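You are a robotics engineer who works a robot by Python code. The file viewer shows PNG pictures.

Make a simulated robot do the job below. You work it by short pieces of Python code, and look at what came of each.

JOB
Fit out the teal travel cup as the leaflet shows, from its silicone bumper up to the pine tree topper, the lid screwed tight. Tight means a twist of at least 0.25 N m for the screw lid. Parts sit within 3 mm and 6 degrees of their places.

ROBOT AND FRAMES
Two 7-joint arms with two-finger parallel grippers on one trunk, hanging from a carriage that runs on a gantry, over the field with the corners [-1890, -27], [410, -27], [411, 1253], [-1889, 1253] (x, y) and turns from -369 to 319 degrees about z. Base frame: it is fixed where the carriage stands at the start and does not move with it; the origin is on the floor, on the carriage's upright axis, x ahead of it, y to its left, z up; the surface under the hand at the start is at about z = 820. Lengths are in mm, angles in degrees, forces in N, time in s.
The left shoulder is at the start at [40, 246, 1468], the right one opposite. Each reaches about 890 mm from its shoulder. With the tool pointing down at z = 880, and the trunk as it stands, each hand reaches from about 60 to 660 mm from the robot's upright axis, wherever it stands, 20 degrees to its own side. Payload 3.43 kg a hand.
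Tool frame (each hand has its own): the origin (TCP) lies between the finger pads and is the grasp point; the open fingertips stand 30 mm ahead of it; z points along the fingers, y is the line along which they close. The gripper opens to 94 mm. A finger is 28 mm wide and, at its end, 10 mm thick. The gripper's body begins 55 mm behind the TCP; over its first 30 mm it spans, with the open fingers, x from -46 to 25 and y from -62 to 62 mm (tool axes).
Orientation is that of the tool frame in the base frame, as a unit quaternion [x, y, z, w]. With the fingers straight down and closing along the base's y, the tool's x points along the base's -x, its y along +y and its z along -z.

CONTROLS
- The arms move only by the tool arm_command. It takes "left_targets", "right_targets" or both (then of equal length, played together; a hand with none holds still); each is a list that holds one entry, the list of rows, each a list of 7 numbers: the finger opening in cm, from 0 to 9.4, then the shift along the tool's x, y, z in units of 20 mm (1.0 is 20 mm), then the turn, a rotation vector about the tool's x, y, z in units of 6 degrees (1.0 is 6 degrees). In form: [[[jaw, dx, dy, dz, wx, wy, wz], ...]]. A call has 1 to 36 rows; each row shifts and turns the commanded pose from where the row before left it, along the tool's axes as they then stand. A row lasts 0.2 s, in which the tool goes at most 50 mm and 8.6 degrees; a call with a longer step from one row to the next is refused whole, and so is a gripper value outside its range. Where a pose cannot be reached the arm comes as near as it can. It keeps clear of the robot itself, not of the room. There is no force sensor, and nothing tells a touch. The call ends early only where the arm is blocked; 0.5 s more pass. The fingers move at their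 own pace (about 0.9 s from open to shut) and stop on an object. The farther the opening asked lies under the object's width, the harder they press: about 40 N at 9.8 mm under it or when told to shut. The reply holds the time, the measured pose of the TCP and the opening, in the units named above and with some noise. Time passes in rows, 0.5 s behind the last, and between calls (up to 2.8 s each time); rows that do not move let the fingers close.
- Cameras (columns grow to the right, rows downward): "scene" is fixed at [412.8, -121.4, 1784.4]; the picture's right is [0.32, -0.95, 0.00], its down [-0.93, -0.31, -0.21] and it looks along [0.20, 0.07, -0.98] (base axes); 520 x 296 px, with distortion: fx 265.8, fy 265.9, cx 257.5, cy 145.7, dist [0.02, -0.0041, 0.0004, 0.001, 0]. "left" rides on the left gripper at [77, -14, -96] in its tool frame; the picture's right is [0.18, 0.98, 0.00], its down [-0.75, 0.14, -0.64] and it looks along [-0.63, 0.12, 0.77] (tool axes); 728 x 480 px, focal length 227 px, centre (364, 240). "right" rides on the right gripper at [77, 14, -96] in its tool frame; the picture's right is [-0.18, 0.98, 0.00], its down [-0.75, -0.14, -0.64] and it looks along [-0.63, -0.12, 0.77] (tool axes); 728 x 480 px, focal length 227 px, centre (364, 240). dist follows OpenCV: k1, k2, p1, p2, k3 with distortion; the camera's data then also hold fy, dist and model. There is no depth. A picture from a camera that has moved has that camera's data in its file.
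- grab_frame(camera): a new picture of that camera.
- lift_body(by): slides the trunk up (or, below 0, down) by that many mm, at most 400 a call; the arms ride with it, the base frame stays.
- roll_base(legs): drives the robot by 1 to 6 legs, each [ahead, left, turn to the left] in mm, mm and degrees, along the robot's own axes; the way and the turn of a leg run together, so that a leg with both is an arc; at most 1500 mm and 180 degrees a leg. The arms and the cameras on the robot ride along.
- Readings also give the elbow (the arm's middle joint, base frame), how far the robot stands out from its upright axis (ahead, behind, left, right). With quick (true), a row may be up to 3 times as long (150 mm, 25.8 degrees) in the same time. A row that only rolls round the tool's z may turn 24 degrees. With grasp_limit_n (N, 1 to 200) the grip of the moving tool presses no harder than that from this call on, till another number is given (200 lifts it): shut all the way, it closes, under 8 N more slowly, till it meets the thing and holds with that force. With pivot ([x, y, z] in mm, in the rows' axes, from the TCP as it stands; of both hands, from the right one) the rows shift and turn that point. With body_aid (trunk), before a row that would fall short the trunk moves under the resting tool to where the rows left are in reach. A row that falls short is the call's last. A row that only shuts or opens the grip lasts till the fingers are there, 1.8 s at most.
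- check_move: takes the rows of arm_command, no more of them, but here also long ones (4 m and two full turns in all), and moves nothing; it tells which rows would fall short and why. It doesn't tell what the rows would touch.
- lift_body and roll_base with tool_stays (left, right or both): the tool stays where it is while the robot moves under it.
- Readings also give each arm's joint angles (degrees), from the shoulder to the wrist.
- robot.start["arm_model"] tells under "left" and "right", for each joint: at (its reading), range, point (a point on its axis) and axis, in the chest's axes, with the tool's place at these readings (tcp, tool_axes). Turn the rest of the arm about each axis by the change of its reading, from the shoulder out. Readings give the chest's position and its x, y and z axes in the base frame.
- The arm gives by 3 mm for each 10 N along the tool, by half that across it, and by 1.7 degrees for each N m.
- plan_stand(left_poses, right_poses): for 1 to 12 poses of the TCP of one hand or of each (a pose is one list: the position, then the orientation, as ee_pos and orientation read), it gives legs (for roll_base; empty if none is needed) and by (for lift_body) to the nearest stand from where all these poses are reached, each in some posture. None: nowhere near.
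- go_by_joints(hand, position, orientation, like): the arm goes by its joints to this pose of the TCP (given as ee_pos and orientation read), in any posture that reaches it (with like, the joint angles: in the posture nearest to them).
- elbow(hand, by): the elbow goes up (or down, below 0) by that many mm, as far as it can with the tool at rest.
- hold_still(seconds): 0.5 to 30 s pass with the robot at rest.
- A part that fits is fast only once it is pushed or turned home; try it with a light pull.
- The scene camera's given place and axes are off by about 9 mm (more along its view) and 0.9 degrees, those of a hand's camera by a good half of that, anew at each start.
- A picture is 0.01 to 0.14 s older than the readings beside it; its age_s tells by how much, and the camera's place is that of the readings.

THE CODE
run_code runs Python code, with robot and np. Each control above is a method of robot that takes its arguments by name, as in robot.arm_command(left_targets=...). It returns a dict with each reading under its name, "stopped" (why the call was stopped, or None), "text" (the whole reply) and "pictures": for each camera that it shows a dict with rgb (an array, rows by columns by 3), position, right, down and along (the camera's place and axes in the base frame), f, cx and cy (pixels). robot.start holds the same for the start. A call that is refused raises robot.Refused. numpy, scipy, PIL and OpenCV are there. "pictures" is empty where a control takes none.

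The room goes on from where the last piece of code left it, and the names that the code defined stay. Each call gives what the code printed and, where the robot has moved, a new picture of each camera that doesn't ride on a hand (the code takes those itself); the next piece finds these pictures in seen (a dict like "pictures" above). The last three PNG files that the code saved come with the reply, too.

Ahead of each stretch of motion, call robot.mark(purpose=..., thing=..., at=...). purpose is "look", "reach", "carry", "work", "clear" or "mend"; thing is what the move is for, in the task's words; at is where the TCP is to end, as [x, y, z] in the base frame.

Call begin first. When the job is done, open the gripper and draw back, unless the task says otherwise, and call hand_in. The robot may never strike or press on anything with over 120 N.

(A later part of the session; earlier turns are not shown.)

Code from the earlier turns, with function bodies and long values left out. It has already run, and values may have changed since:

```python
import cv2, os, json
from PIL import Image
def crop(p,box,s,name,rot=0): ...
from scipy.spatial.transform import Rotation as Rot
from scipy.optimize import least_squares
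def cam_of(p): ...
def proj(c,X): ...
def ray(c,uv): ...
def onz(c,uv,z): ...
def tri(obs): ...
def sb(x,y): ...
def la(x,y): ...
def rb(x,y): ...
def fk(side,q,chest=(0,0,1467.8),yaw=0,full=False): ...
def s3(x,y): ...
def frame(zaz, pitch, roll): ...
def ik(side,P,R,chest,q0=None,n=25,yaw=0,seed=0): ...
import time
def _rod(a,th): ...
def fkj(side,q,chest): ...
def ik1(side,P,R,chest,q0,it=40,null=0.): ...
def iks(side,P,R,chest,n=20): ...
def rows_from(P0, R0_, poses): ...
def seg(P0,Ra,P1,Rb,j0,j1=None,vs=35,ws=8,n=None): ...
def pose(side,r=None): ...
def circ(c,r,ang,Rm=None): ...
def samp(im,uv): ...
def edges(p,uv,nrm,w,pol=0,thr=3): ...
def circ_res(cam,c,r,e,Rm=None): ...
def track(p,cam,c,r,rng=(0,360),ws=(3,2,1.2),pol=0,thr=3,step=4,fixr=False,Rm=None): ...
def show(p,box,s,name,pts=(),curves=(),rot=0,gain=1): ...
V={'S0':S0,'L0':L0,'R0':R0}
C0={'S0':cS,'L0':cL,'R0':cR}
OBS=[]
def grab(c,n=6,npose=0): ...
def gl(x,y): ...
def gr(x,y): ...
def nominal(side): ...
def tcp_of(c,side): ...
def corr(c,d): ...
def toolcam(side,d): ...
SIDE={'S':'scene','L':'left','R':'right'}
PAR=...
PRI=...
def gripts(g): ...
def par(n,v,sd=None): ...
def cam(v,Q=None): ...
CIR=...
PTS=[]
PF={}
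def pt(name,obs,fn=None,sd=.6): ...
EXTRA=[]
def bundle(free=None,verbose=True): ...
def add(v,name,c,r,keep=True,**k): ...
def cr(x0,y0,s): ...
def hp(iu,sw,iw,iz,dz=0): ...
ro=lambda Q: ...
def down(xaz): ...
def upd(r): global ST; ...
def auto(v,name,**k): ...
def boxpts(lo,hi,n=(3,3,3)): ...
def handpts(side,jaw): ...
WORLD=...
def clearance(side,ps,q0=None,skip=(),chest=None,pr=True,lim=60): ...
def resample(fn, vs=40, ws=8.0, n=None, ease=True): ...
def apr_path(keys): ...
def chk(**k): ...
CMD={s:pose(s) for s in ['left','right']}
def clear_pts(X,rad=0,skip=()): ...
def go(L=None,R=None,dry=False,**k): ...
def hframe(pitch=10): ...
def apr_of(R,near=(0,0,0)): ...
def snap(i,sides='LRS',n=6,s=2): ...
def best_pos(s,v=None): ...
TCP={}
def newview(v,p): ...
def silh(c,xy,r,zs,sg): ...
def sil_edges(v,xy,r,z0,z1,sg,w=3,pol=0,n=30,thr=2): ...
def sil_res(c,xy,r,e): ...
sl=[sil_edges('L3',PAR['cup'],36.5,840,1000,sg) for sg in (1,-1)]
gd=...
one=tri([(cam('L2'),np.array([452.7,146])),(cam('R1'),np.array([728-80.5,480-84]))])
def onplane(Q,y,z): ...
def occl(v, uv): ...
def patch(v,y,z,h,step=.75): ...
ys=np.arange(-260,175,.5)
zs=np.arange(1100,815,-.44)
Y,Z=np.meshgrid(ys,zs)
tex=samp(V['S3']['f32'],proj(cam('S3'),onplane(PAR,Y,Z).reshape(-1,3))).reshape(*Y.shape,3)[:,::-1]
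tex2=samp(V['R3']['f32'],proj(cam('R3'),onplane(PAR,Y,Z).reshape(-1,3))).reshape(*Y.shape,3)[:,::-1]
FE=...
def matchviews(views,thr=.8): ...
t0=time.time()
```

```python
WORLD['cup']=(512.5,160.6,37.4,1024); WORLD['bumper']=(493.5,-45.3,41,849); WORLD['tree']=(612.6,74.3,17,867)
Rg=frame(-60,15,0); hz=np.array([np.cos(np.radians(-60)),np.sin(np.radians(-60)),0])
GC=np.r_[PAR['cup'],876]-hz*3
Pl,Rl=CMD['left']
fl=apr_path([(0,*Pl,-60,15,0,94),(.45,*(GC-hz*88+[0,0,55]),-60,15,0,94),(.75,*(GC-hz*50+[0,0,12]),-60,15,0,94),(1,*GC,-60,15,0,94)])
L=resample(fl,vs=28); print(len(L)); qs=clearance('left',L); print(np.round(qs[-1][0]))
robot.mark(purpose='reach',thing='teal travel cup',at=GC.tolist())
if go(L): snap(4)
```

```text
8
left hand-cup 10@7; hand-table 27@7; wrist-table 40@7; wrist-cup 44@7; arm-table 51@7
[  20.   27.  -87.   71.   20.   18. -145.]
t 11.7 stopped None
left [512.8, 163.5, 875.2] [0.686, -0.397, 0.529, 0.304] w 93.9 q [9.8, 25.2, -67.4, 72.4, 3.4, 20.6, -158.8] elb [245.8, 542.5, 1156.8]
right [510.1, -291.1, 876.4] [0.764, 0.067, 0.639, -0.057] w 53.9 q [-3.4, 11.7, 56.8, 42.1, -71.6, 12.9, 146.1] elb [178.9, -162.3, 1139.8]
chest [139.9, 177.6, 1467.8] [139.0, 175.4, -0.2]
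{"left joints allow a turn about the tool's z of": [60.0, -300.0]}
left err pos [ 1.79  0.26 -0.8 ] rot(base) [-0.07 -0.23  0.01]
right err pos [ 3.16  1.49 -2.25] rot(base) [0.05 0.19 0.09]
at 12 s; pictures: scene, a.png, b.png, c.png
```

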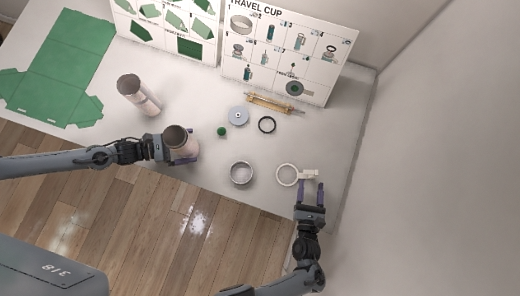

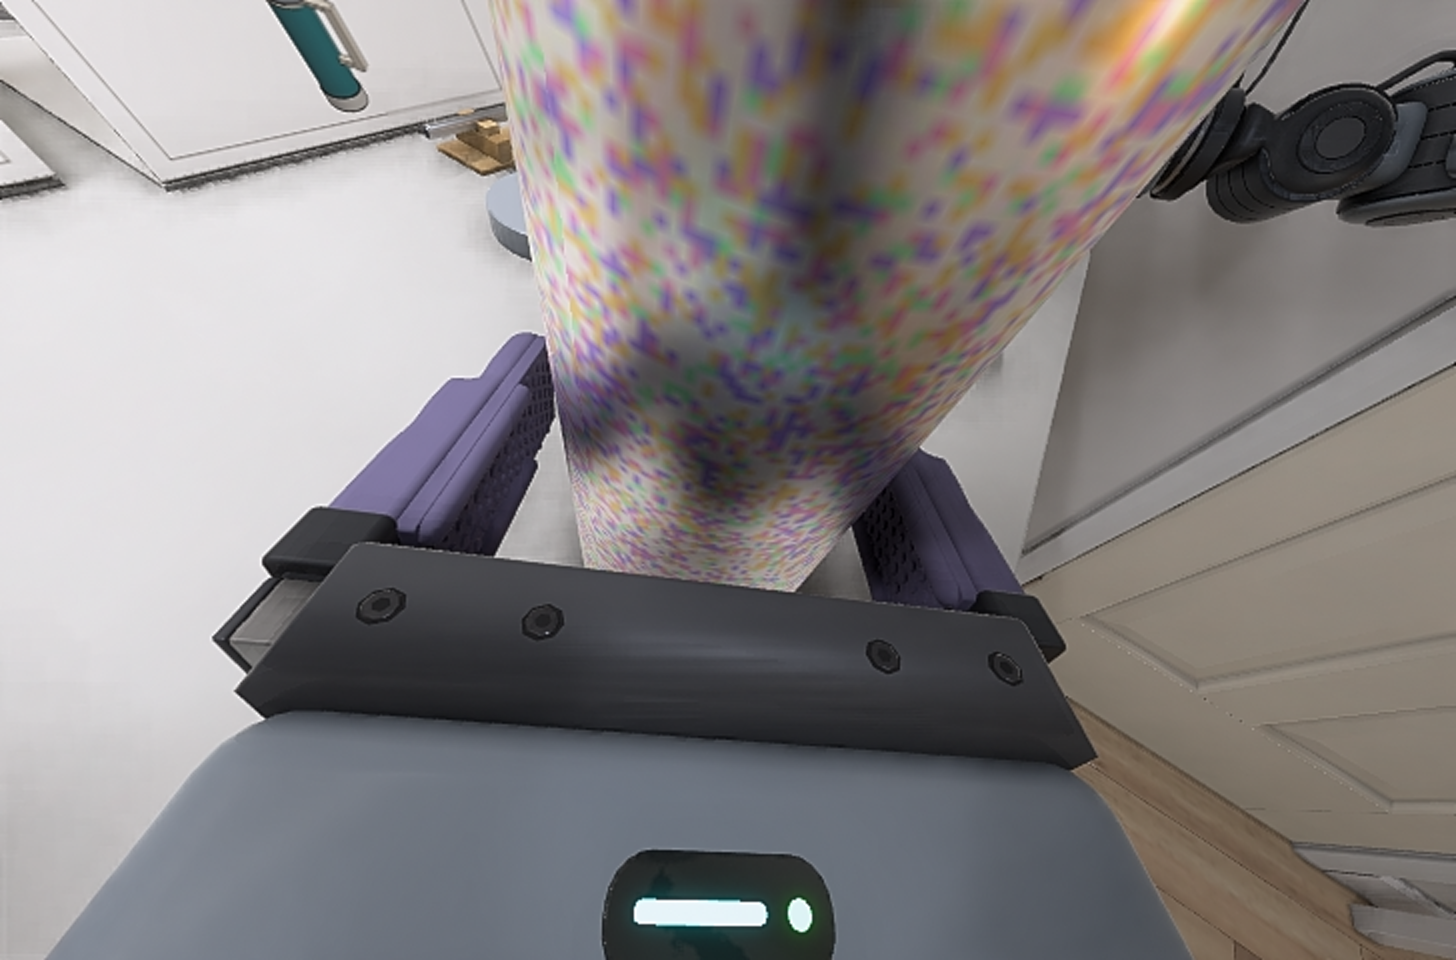

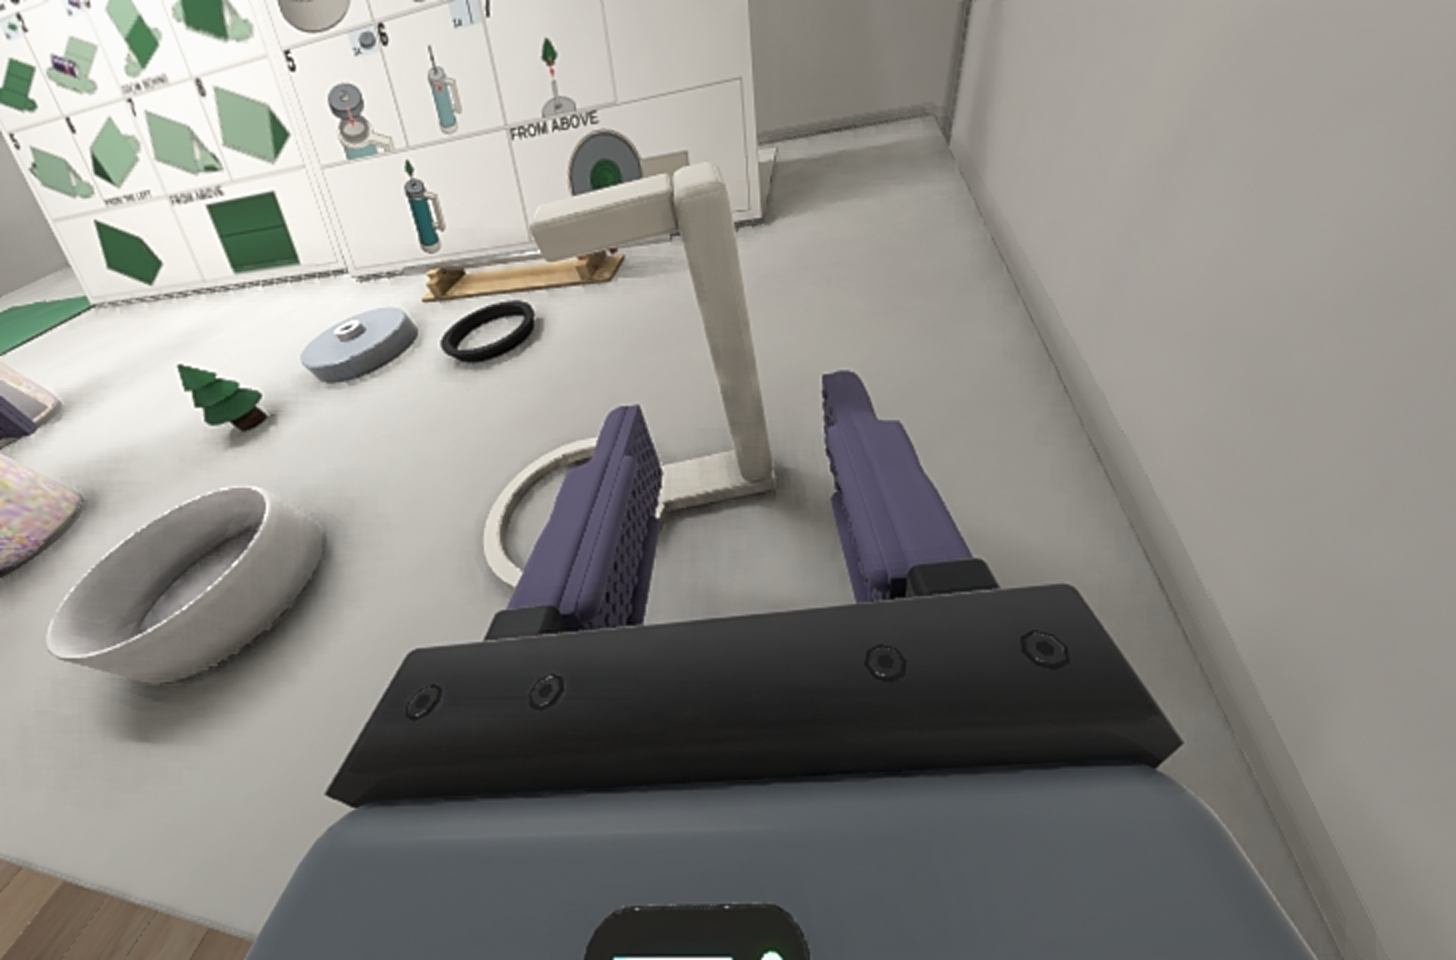

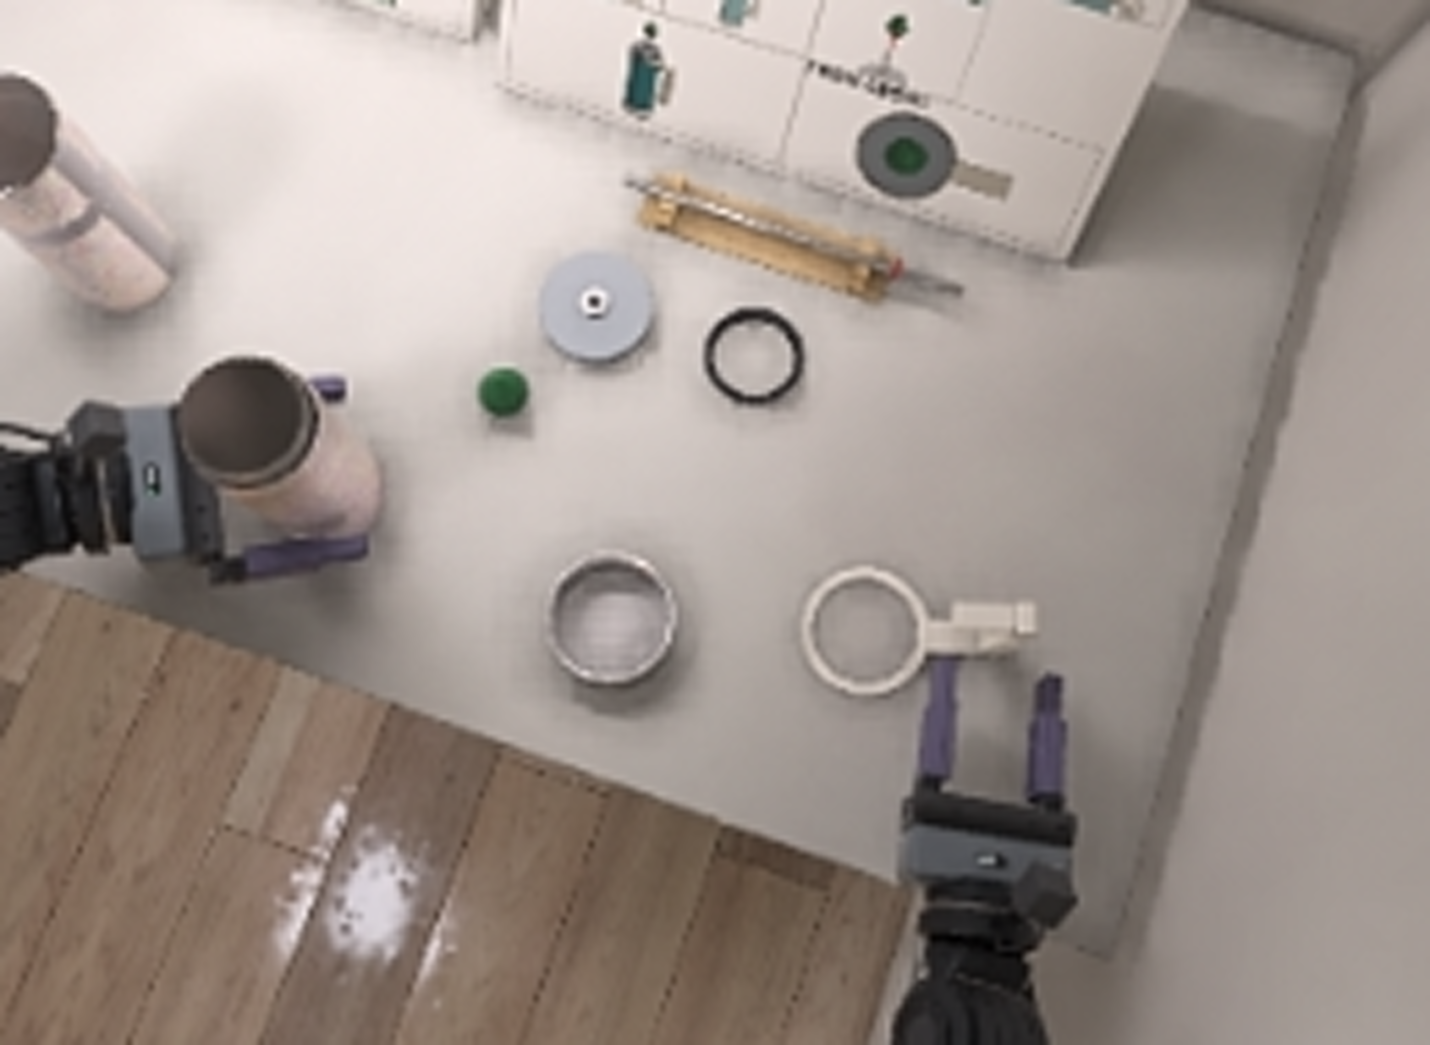

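```python
def hold(side,jaw,n=1): return [(CMD[side][0],CMD[side][1],jaw)]*n
def cup_from_sil(v,z0,z1,xy,w=8):
    xy=np.array(xy,float); r=PAR['cup_d'][4]
    for w_ in (w,3,2):
        es=[sil_edges(v,xy,r,z0,z1,sg,w=w_,n=40) for sg in (1,-1)]
        s=least_squares(lambda x:np.concatenate([sil_res(cam(v),x,r,e) for e in es]),xy,loss='cauchy',f_scale=.15); xy=s.x
    return xy,es,s.fun
xy,es,f=cup_from_sil('L4',885,955,PAR['cup']); print('before',xy,np.median(np.abs(f)),TCP['L4'][0])
robot.mark(purpose='reach',thing='teal travel cup',at=GC.tolist())
go(hold('left',0)); snap(5,'LS')
xy,es,f=cup_from_sil('L5',885,955,PAR['cup']); print('after',xy,np.median(np.abs(f)),TCP['L5'][0]); print(np.round(f,1))
print('in tool',TCP['L5'][1].T@(np.r_[xy,TCP['L5'][0][2]]-TCP['L5'][0]))
show(V['L5'],(0,0,728,480),2,'a.png',es)
```

```text
before [512.66 160.28] 0.05847698572624083 [513.66 163.52 875.68]
t 13.2 stopped None
left [512.7, 164.1, 875.5] [0.686, -0.397, 0.528, 0.305] w 78.4 q [9.7, 25.2, -67.4, 72.4, 3.4, 20.6, -158.8] elb [246.6, 541.4, 1155.6]
right [510.0, -291.0, 876.4] [0.764, 0.067, 0.639, -0.057] w 53.9 q [-3.4, 11.7, 56.8, 42.1, -71.6, 12.9, 146.1] elb [178.9, -162.3, 1139.8]
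chest [139.9, 177.6, 1467.8] [139.0, 175.4, -0.2]
{"left joints allow a turn about the tool's z of": [60.0, -300.0]}
left err pos [ 1.69  0.86 -0.5 ] rot(base) [-0.1  -0.11 -0.08]
right err pos [ 3.06  1.59 -2.25] rot(base) [0.05 0.19 0.09]
after [514.46 161.41] 0.07203216232625209 [513.1  163.68 875.55]
[-0.1  0.  -0.  -0.  -0.   0.  -0.   0.1 -0.1 -0.  -0.1  0.  -0.1 -0.1 -0.6  0.   0.   0.1 -0.   0.  -0.1 -0.  -0.  -0.1 -0.   0.   0.   0.   0.2  0.1  0.1
 -0.4  0.1  0.2  0.1  0.1 -0.4 -0.  -0.4  0.2  0.1  0.1  0.1  0.1  0.1  0.   0.1  0.1 -0.  -0.1 -0.  -0.   0.1  0.1  0.   0.1  0.1  0.1 -0.1 -0.4 -0.3 -0.3
 -0.6 -0.6 -0.3 -0.4 -0.1  0.  -0.  -0.1  0.  -0.   0.   0.1  0.  -0.1 -0.1 -0.2 -0.4 -0. ]
in tool [ 0.68 -0.05  2.55]
at 13 s; pictures: scene, b.png, a.png
```

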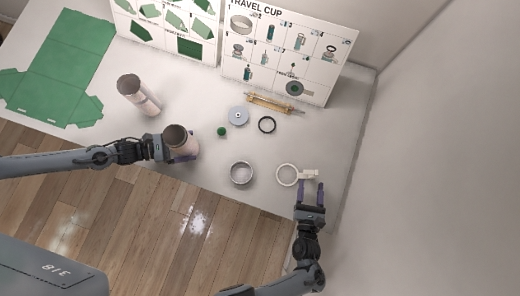

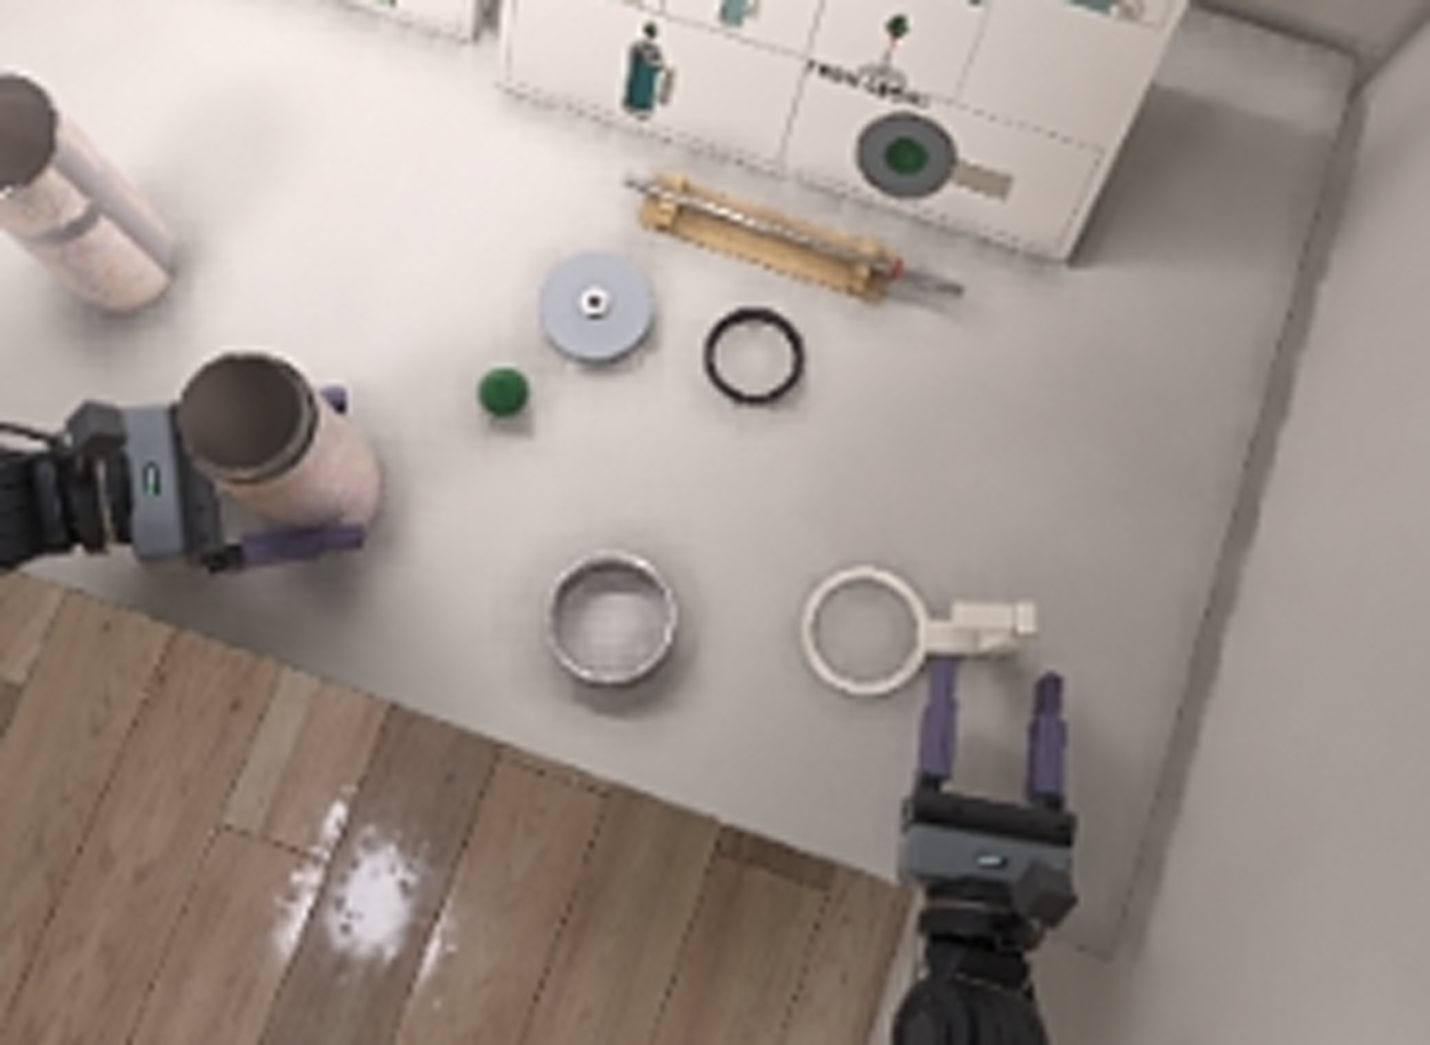

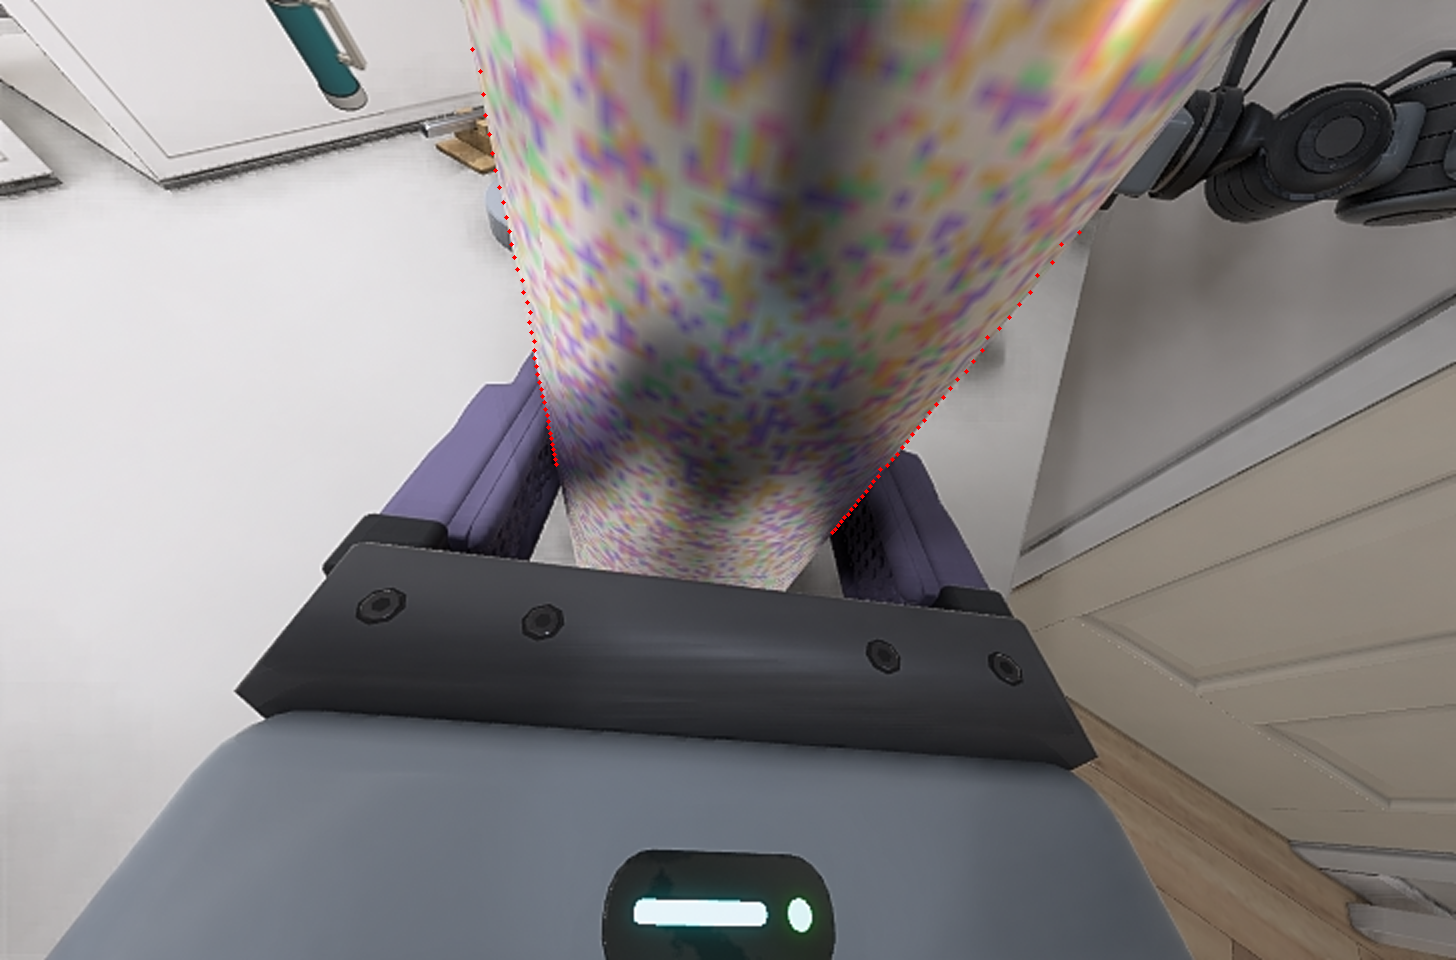

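```python
AZL=-85; Rg2=frame(AZL,15,0); hz2=np.array([np.cos(np.radians(AZL)),np.sin(np.radians(AZL)),0])
CMD['left']=(np.array([513.1,163.7,875.6]),CMD['left'][1])
Pl,Rl=CMD['left']; T=np.r_[PAR['bump'],875.6+36]-hz2*2.6; print(T)
fl=apr_path([(0,*Pl,-60,15,0,0),(.2,*(Pl+[-1,-8,28]),-61,15,0,0),(.55,505,60,923,-73,15,0,0),(.85,*(T+[1,10,9]),AZL+1,15,0,0),(1,*T,AZL,15,0,0)])
L=resample(fl,vs=26); print(len(L)); qs=clearance('left',[(p,r,78) for p,r,j in L]+[(T-[0,0,40],Rg2,78)],skip=('cup',)); print(np.round(qs[-1][0]))
go(L+[(T-[0,0,40],Rg2,0)],dry=True)
```

```text
[493.3  -42.72 911.6 ]
11
left hand-bumper 4@11; hand-table 22@11; wrist-table 36@11; arm-table 47@11; hand-tree 48@4; wrist-bumper 57@11
[  32.   -6. -106.   36.   12.   32. -135.]
CHECK: every row is in reach
at 13 s; pictures: scene
```

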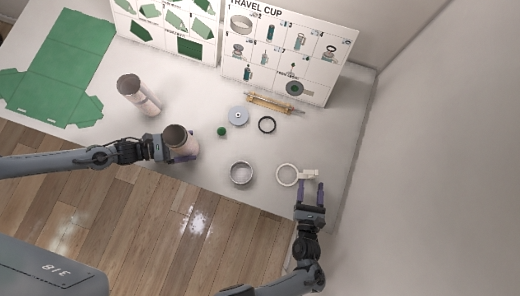

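```python
robot.mark(purpose='carry',thing='teal travel cup',at=T.tolist())
if go(L): snap(6)
```

```text
t 15.9 stopped None
left [492.4, -43.7, 913.2] [0.584, -0.535, 0.45, 0.412] w 78.4 q [28.8, 1.9, -85.4, 53.8, -7.7, 22.4, -155.0] elb [345.7, 404.9, 1173.4]
right [510.0, -290.8, 876.3] [0.764, 0.067, 0.639, -0.057] w 53.9 q [-3.3, 11.9, 56.6, 41.5, -71.6, 13.2, 145.8] elb [178.6, -163.1, 1139.8]
chest [141.1, 177.6, 1468.4] [139.0, 175.5, -0.2]
{"left joints allow a turn about the tool's z of": [70.0, -140.0]}
left err pos [-0.9  -0.98  1.6 ] rot(base) [-0.21 -0.04  0.03]
right err pos [ 3.06  1.79 -2.35] rot(base) [0.05 0.19 0.09]
at 16 s; pictures: scene, a.png, b.png, c.png
```

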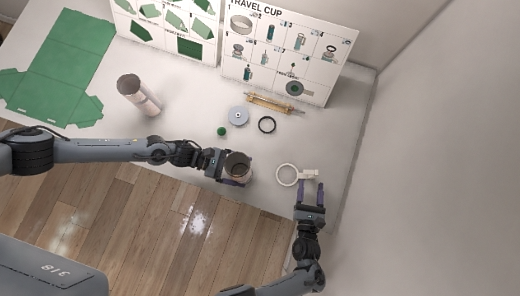

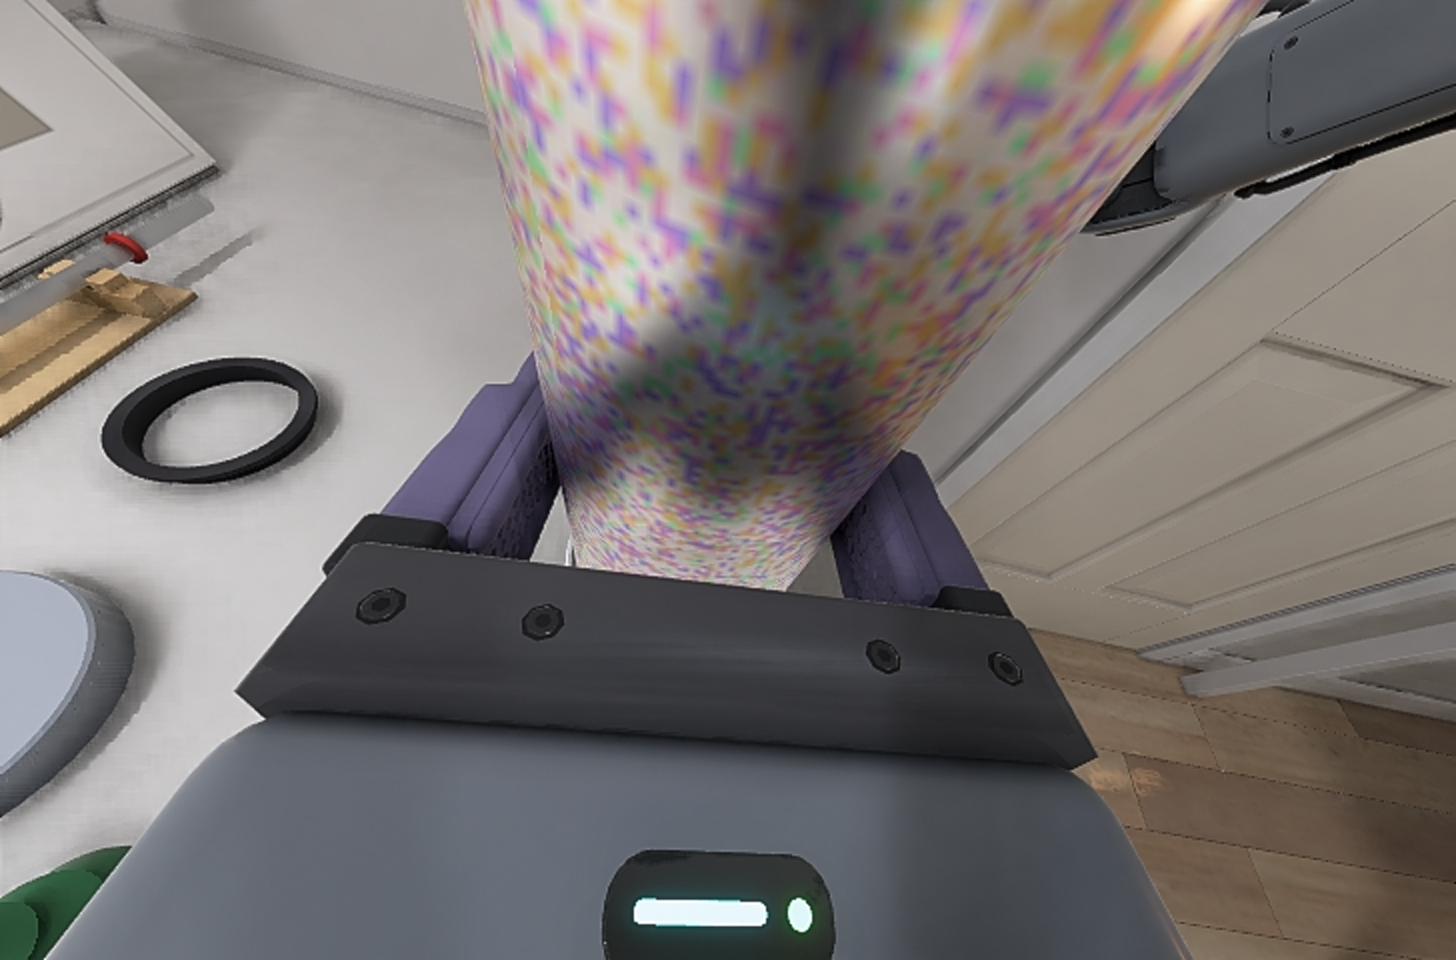

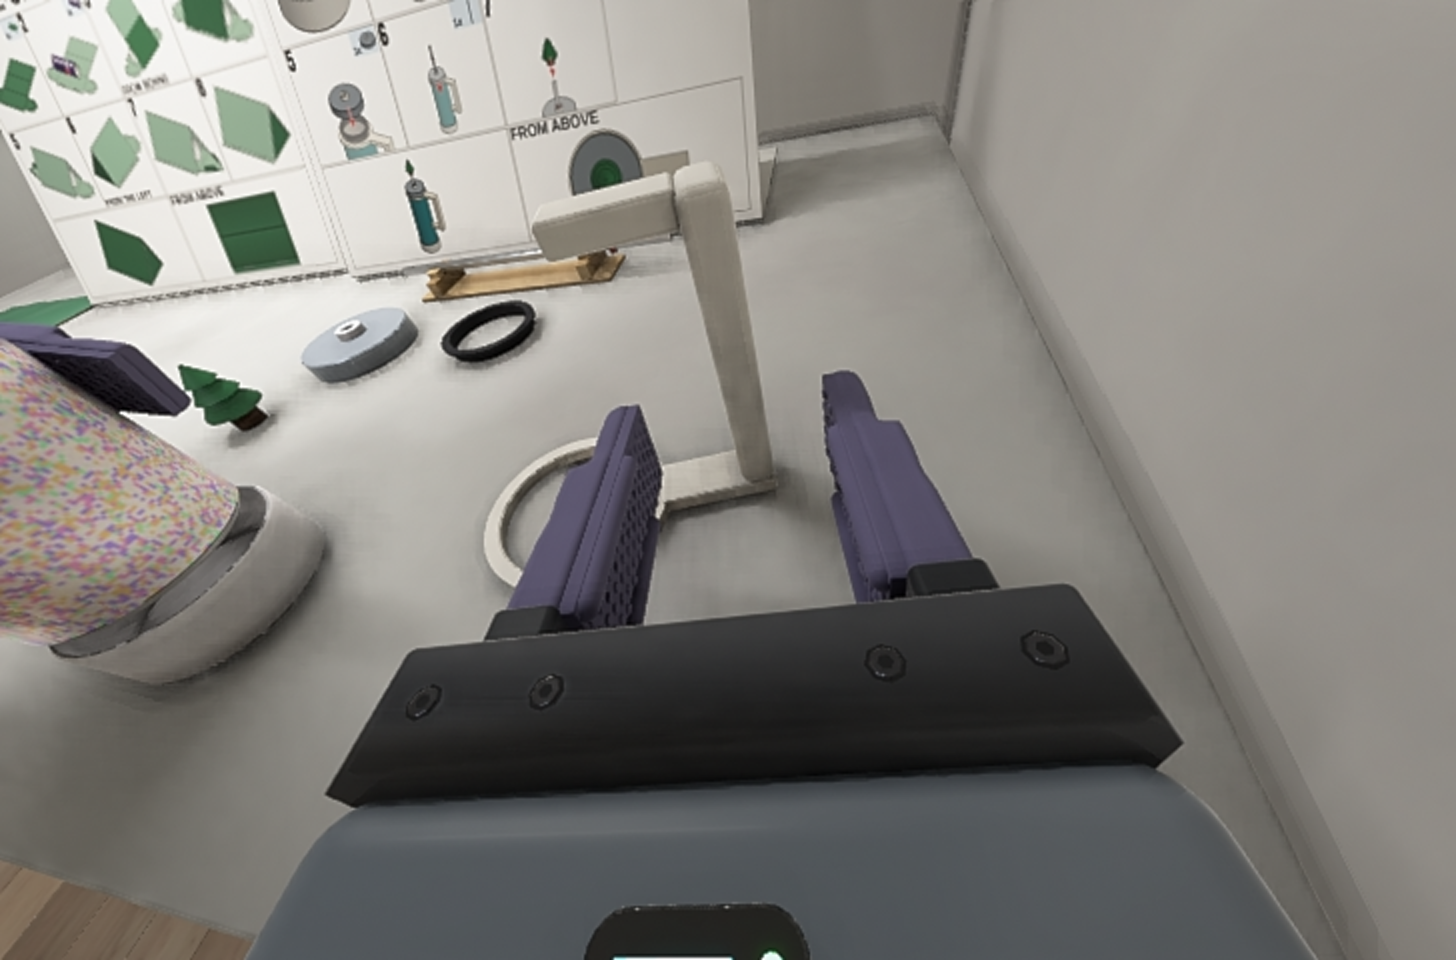

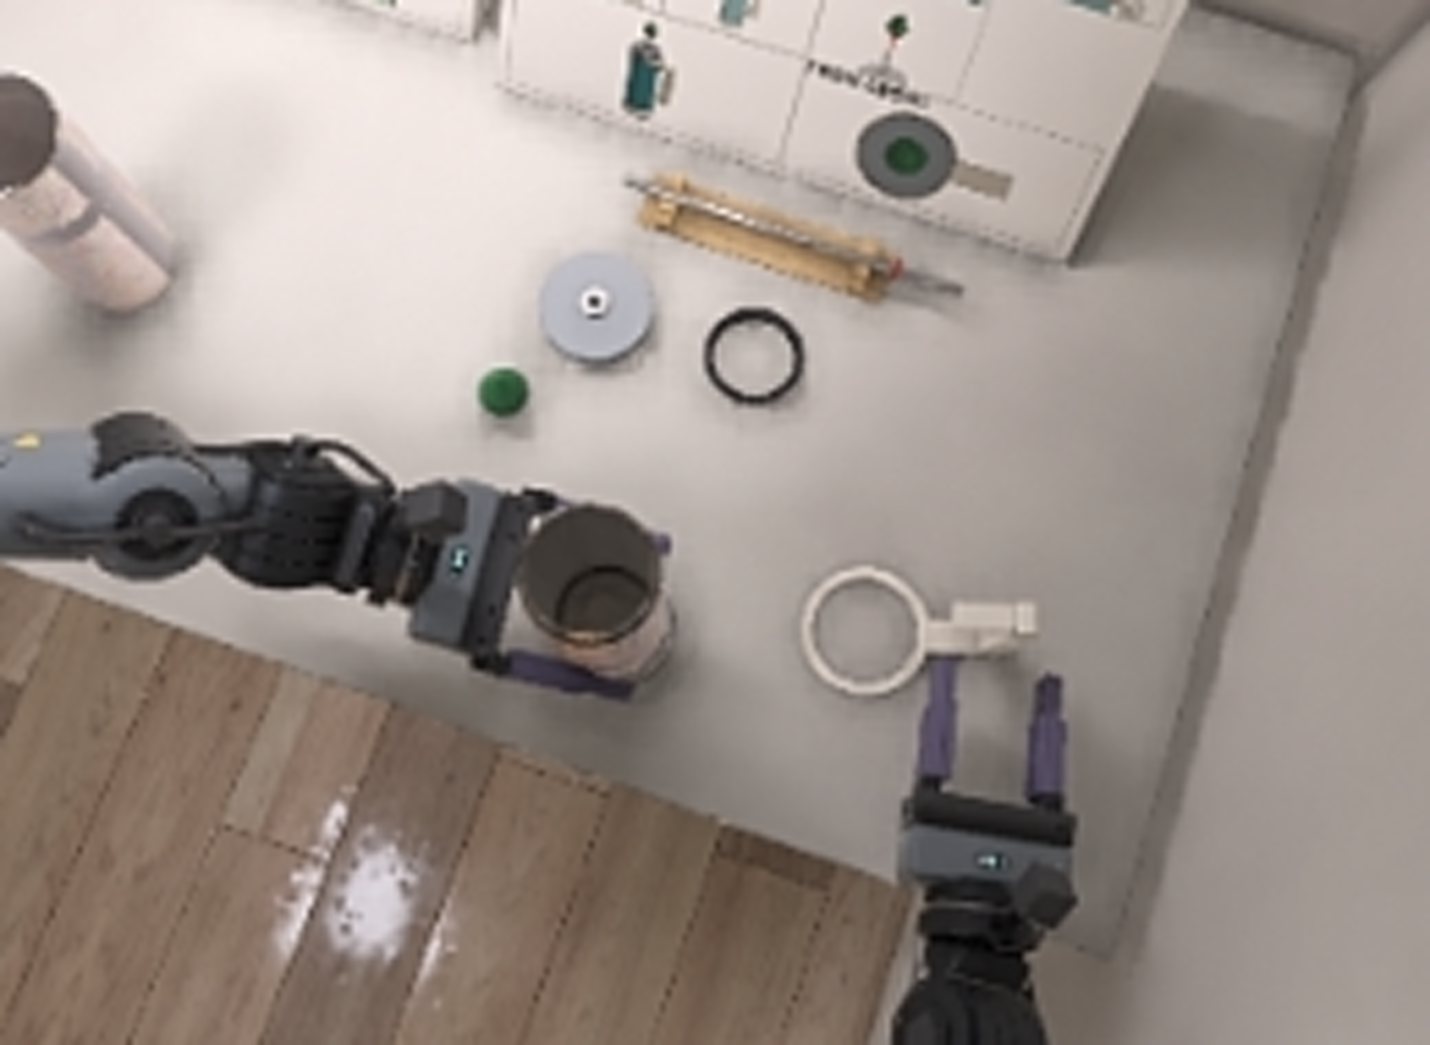

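```python
def locate(v,pr=True):
    O=[(n,e[::max(1,len(e)//24)]) for vv,n,e in OBS if vv==v and n in CIR and len(e)>3]; Pp=[(n,u,sd) for vv,n,u,sd in PTS if vv==v]
    def f(x):
        Q=dict(PAR); Q['n'+v]=x; c=cam(v,Q); out=[x/PRI['n'+v][1]]
        for n,e in O: cc=CIR[n](PAR); out.append(circ_res(c,cc[0],cc[1],e,*cc[2:])/.7)
        for n,u,sd in Pp: out.append((proj(c,PF[n](PAR))[0]-u)/sd)
        return np.concatenate(out)
    s=least_squares(f,PAR['n'+v],loss='soft_l1'); PAR['n'+v]=s.x
    if pr: print('locate',v,s.x,'rms',np.sqrt(np.mean(s.fun[6:]**2)) if len(s.fun)>6 else None)
def tcp(v):
    P,Rm=TCP[v]; x=PAR['n'+v]; dR=Rot.from_rotvec(np.radians(x[3:])).as_matrix(); c=corr(C0[v],PAR[SIDE[v[0]]])['t']
    return c+x[:3]+dR@(P-c),dR@Rm
auto('R6','lid_o'); auto('R6','seal_o',pol=1,rng=(-40,110)); auto('R6','ring_o',pol=-1,rng=(40,170)); auto('R6','bump_o',pol=-1,rng=(190,370)); matchviews(['R6'],.9); locate('R6')
auto('L6','seal_o',pol=1,rng=(-80,80)); pt('collar',[('L6',(62.5,123))],sd=1); locate('L6')
xyL,es,f=cup_from_sil('L6',920,990,PAR['bump']); print('L',xyL,np.median(np.abs(f)),tcp('L6')[0])
zb=tcp('L6')[0][2]-(875.6-819); print('bottom z',zb)
t=add('S6','cup_n6',np.r_[PAR['bump'],zb+204],33.8,keep=False,pol=1,rng=(-20,110),fixr=True,ws=(1.5,1))
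t2=add('S6','cup_s6',np.r_[PAR['bump'],zb+190.2],36.76,keep=False,pol=1,rng=(-180,-60),fixr=True,ws=(1.5,1))
eR=[sil_edges('R6',xyL,37.36,zb+4,zb+z1,sg,w=3) for sg,z1 in ((1,8),(-1,45))]+[sil_edges('R6',xyL,37.36,zb+4,zb+z1,sg,w=3) for sg,z1 in ((1,45),)]
for e in eR: print(np.round(sil_res(cam('R6'),xyL,37.36,e),1))
print('bumper',PAR['bump'])
A=range(0,361,4)
show(V['R6'],(0,150,190,360),6,'a.png',eR,[proj(cam('R6'),circ(np.r_[xyL,zb+2],37.3,A)),proj(cam('R6'),circ(*CIR['bump_o'](PAR),A))])
show(V['S6'],(215,145,260,192),22,'b.png',[t['e'],t2['e']],[proj(cam('S6'),circ(np.r_[xyL,zb+204],33.8,A))])
```

```text
R6 lid_o [691.96  37.96 833.53] 38.56 0.3 82 90
R6 seal_o [695.75 -75.55 828.22] 33.72 0.16 38 38
R6 ring_o [ 543.29 -204.86  824.62] 41.89 0.11 32 33
R6 bump_o [495.01 -47.45 848.51] 39.22 0.29 23 45
fin R6:1.00(0.2,0.2)
top 
s5 R6:0.99(0.1,0.1)
s6 R6:0.99(0.2,-0.0)
t7 R6:0.99(0.4,0.0)
ti 
s4 
s3 
s2 
s1 
n5 R6:0.97(0.2,0.2)
locate R6 [-1.39 -1.29  1.16 -0.    0.1  -0.1 ] rms 0.8551395204770429
L6 seal_o [697.25 -78.35 828.22] 33.76 0.13 40 40
locate L6 [-0.28  1.15 -0.77  0.05  0.09  0.03] rms 0.2308664247565066
L [492.41 -45.28] 0.09449666288154646 [492.04 -42.54 911.08]
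bottom z 854.4808643682593
S6 cup_n6 [ 492.41  -47.25 1058.48] 33.8 0.25 33 33
S6 cup_s6 [ 491.42  -45.05 1044.68] 36.76 0.15 30 30
[-0.8 -0.8 -0.8 -0.7 -0.6 -0.6 -0.6 -0.7 -0.7 -0.8 -0.8 -0.9 -0.9 -0.9 -1.  -0.9 -0.9 -0.9 -0.8 -0.8 -0.8 -0.9 -0.9 -0.8 -0.8 -0.8 -0.8 -0.8 -0.8 -0.8]
[ 1.5  0.6 -1.2  0.4 -0.9 -1.2]
[-0.8 -0.8 -0.9 -0.8 -1.3 -1.1 -1.1 -0.8 -1.4 -2.1 -1.1 -0.8 -1.1 -0.9 -1.  -0.8 -0.6 -0.7 -0.8 -0.9 -0.7 -0.7 -0.8 -0.5 -0.8 -0.8 -0.8 -0.7 -0.8  0.5]
bumper [493.52 -45.31]
at 16 s; pictures: a.png, b.png
```

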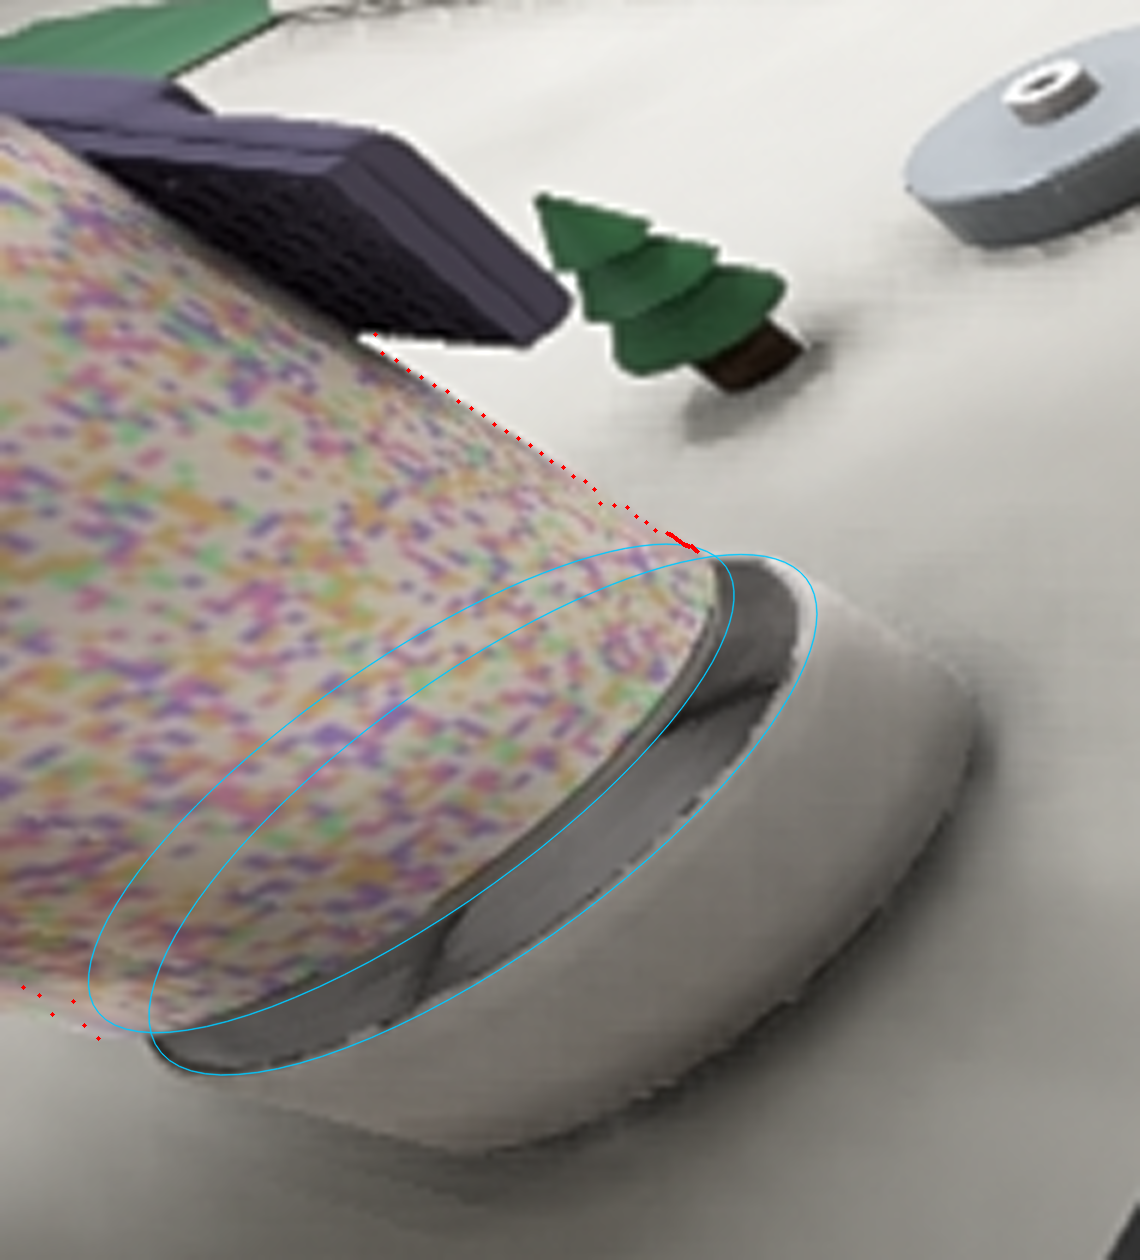

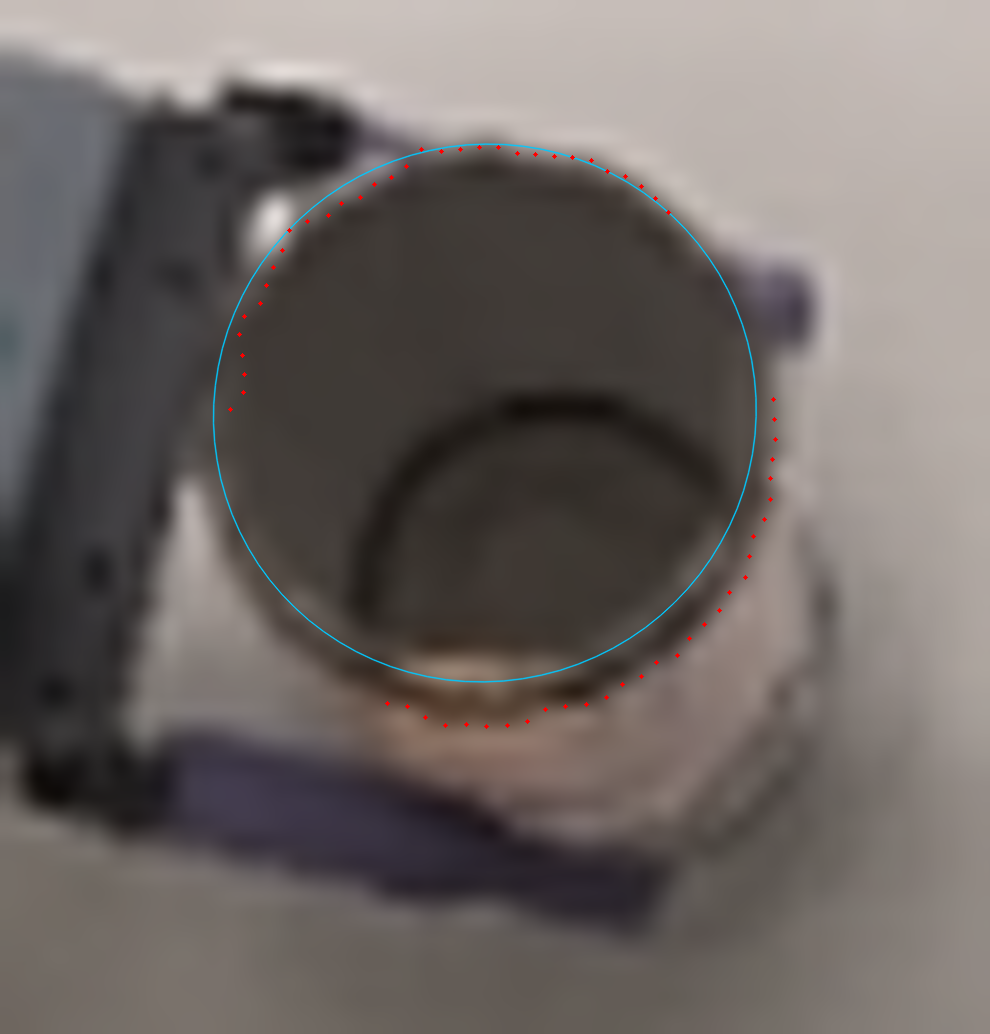

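```python
OBS[:]=[o for o in OBS if not(o[0]=='R6' and o[1]=='bump_o')]; locate('R6')
for e in eR: print(np.round(np.median(sil_res(cam('R6'),xyL,37.36,e)),2))
Pl,Rl=CMD['left']; P1=Pl+[1.2,0,-4]
L=[(P1,Rl,0)]+seg(P1,Rl,P1-[0,0,12],Rl,0,n=3)+seg(P1-[0,0,12],Rl,P1-[0,0,27],Rl,0,n=3)+seg(P1-[0,0,27],Rl,P1-[0,0,32],Rl,0,n=2)
robot.mark(purpose='work',thing='teal travel cup into the silicone bumper',at=L[-1][0].tolist())
if go(L): snap(7)
print(CMD['left'][0],TCP['L7'][0])
show(V['R7'],(0,150,190,360),6,'b.png',[],[proj(cam('R7'),circ(*CIR['bump_o'](PAR),A))])
```

```text
locate R6 [-0.99 -0.17 -0.22  0.02 -0.05 -0.16] rms 0.7546302684433183
-0.23
-1.12
-0.3
t 18.0 stopped None
left [493.5, -42.6, 879.7] [0.584, -0.534, 0.452, 0.413] w 78.4 q [28.3, -4.2, -86.7, 39.8, -6.4, 30.6, -155.8] elb [343.2, 367.2, 1172.6]
right [510.2, -290.7, 876.2] [0.764, 0.067, 0.639, -0.057] w 53.9 q [-3.3, 12.0, 56.6, 41.4, -71.6, 13.2, 145.8] elb [176.0, -164.0, 1142.0]
chest [141.3, 177.6, 1468.6] [139.0, 175.5, -0.2]
{"left joints allow a turn about the tool's z of": [70.0, -90.0]}
left err pos [-1.    0.12  4.1 ] rot(base) [-0.46 -0.06  0.14]
right err pos [ 3.26  1.89 -2.45] rot(base) [0.05 0.19 0.09]
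[494.5  -42.72 875.6 ] [494.05 -43.4  879.85]
at 18 s; pictures: scene, a.png, c.png, b.png
```

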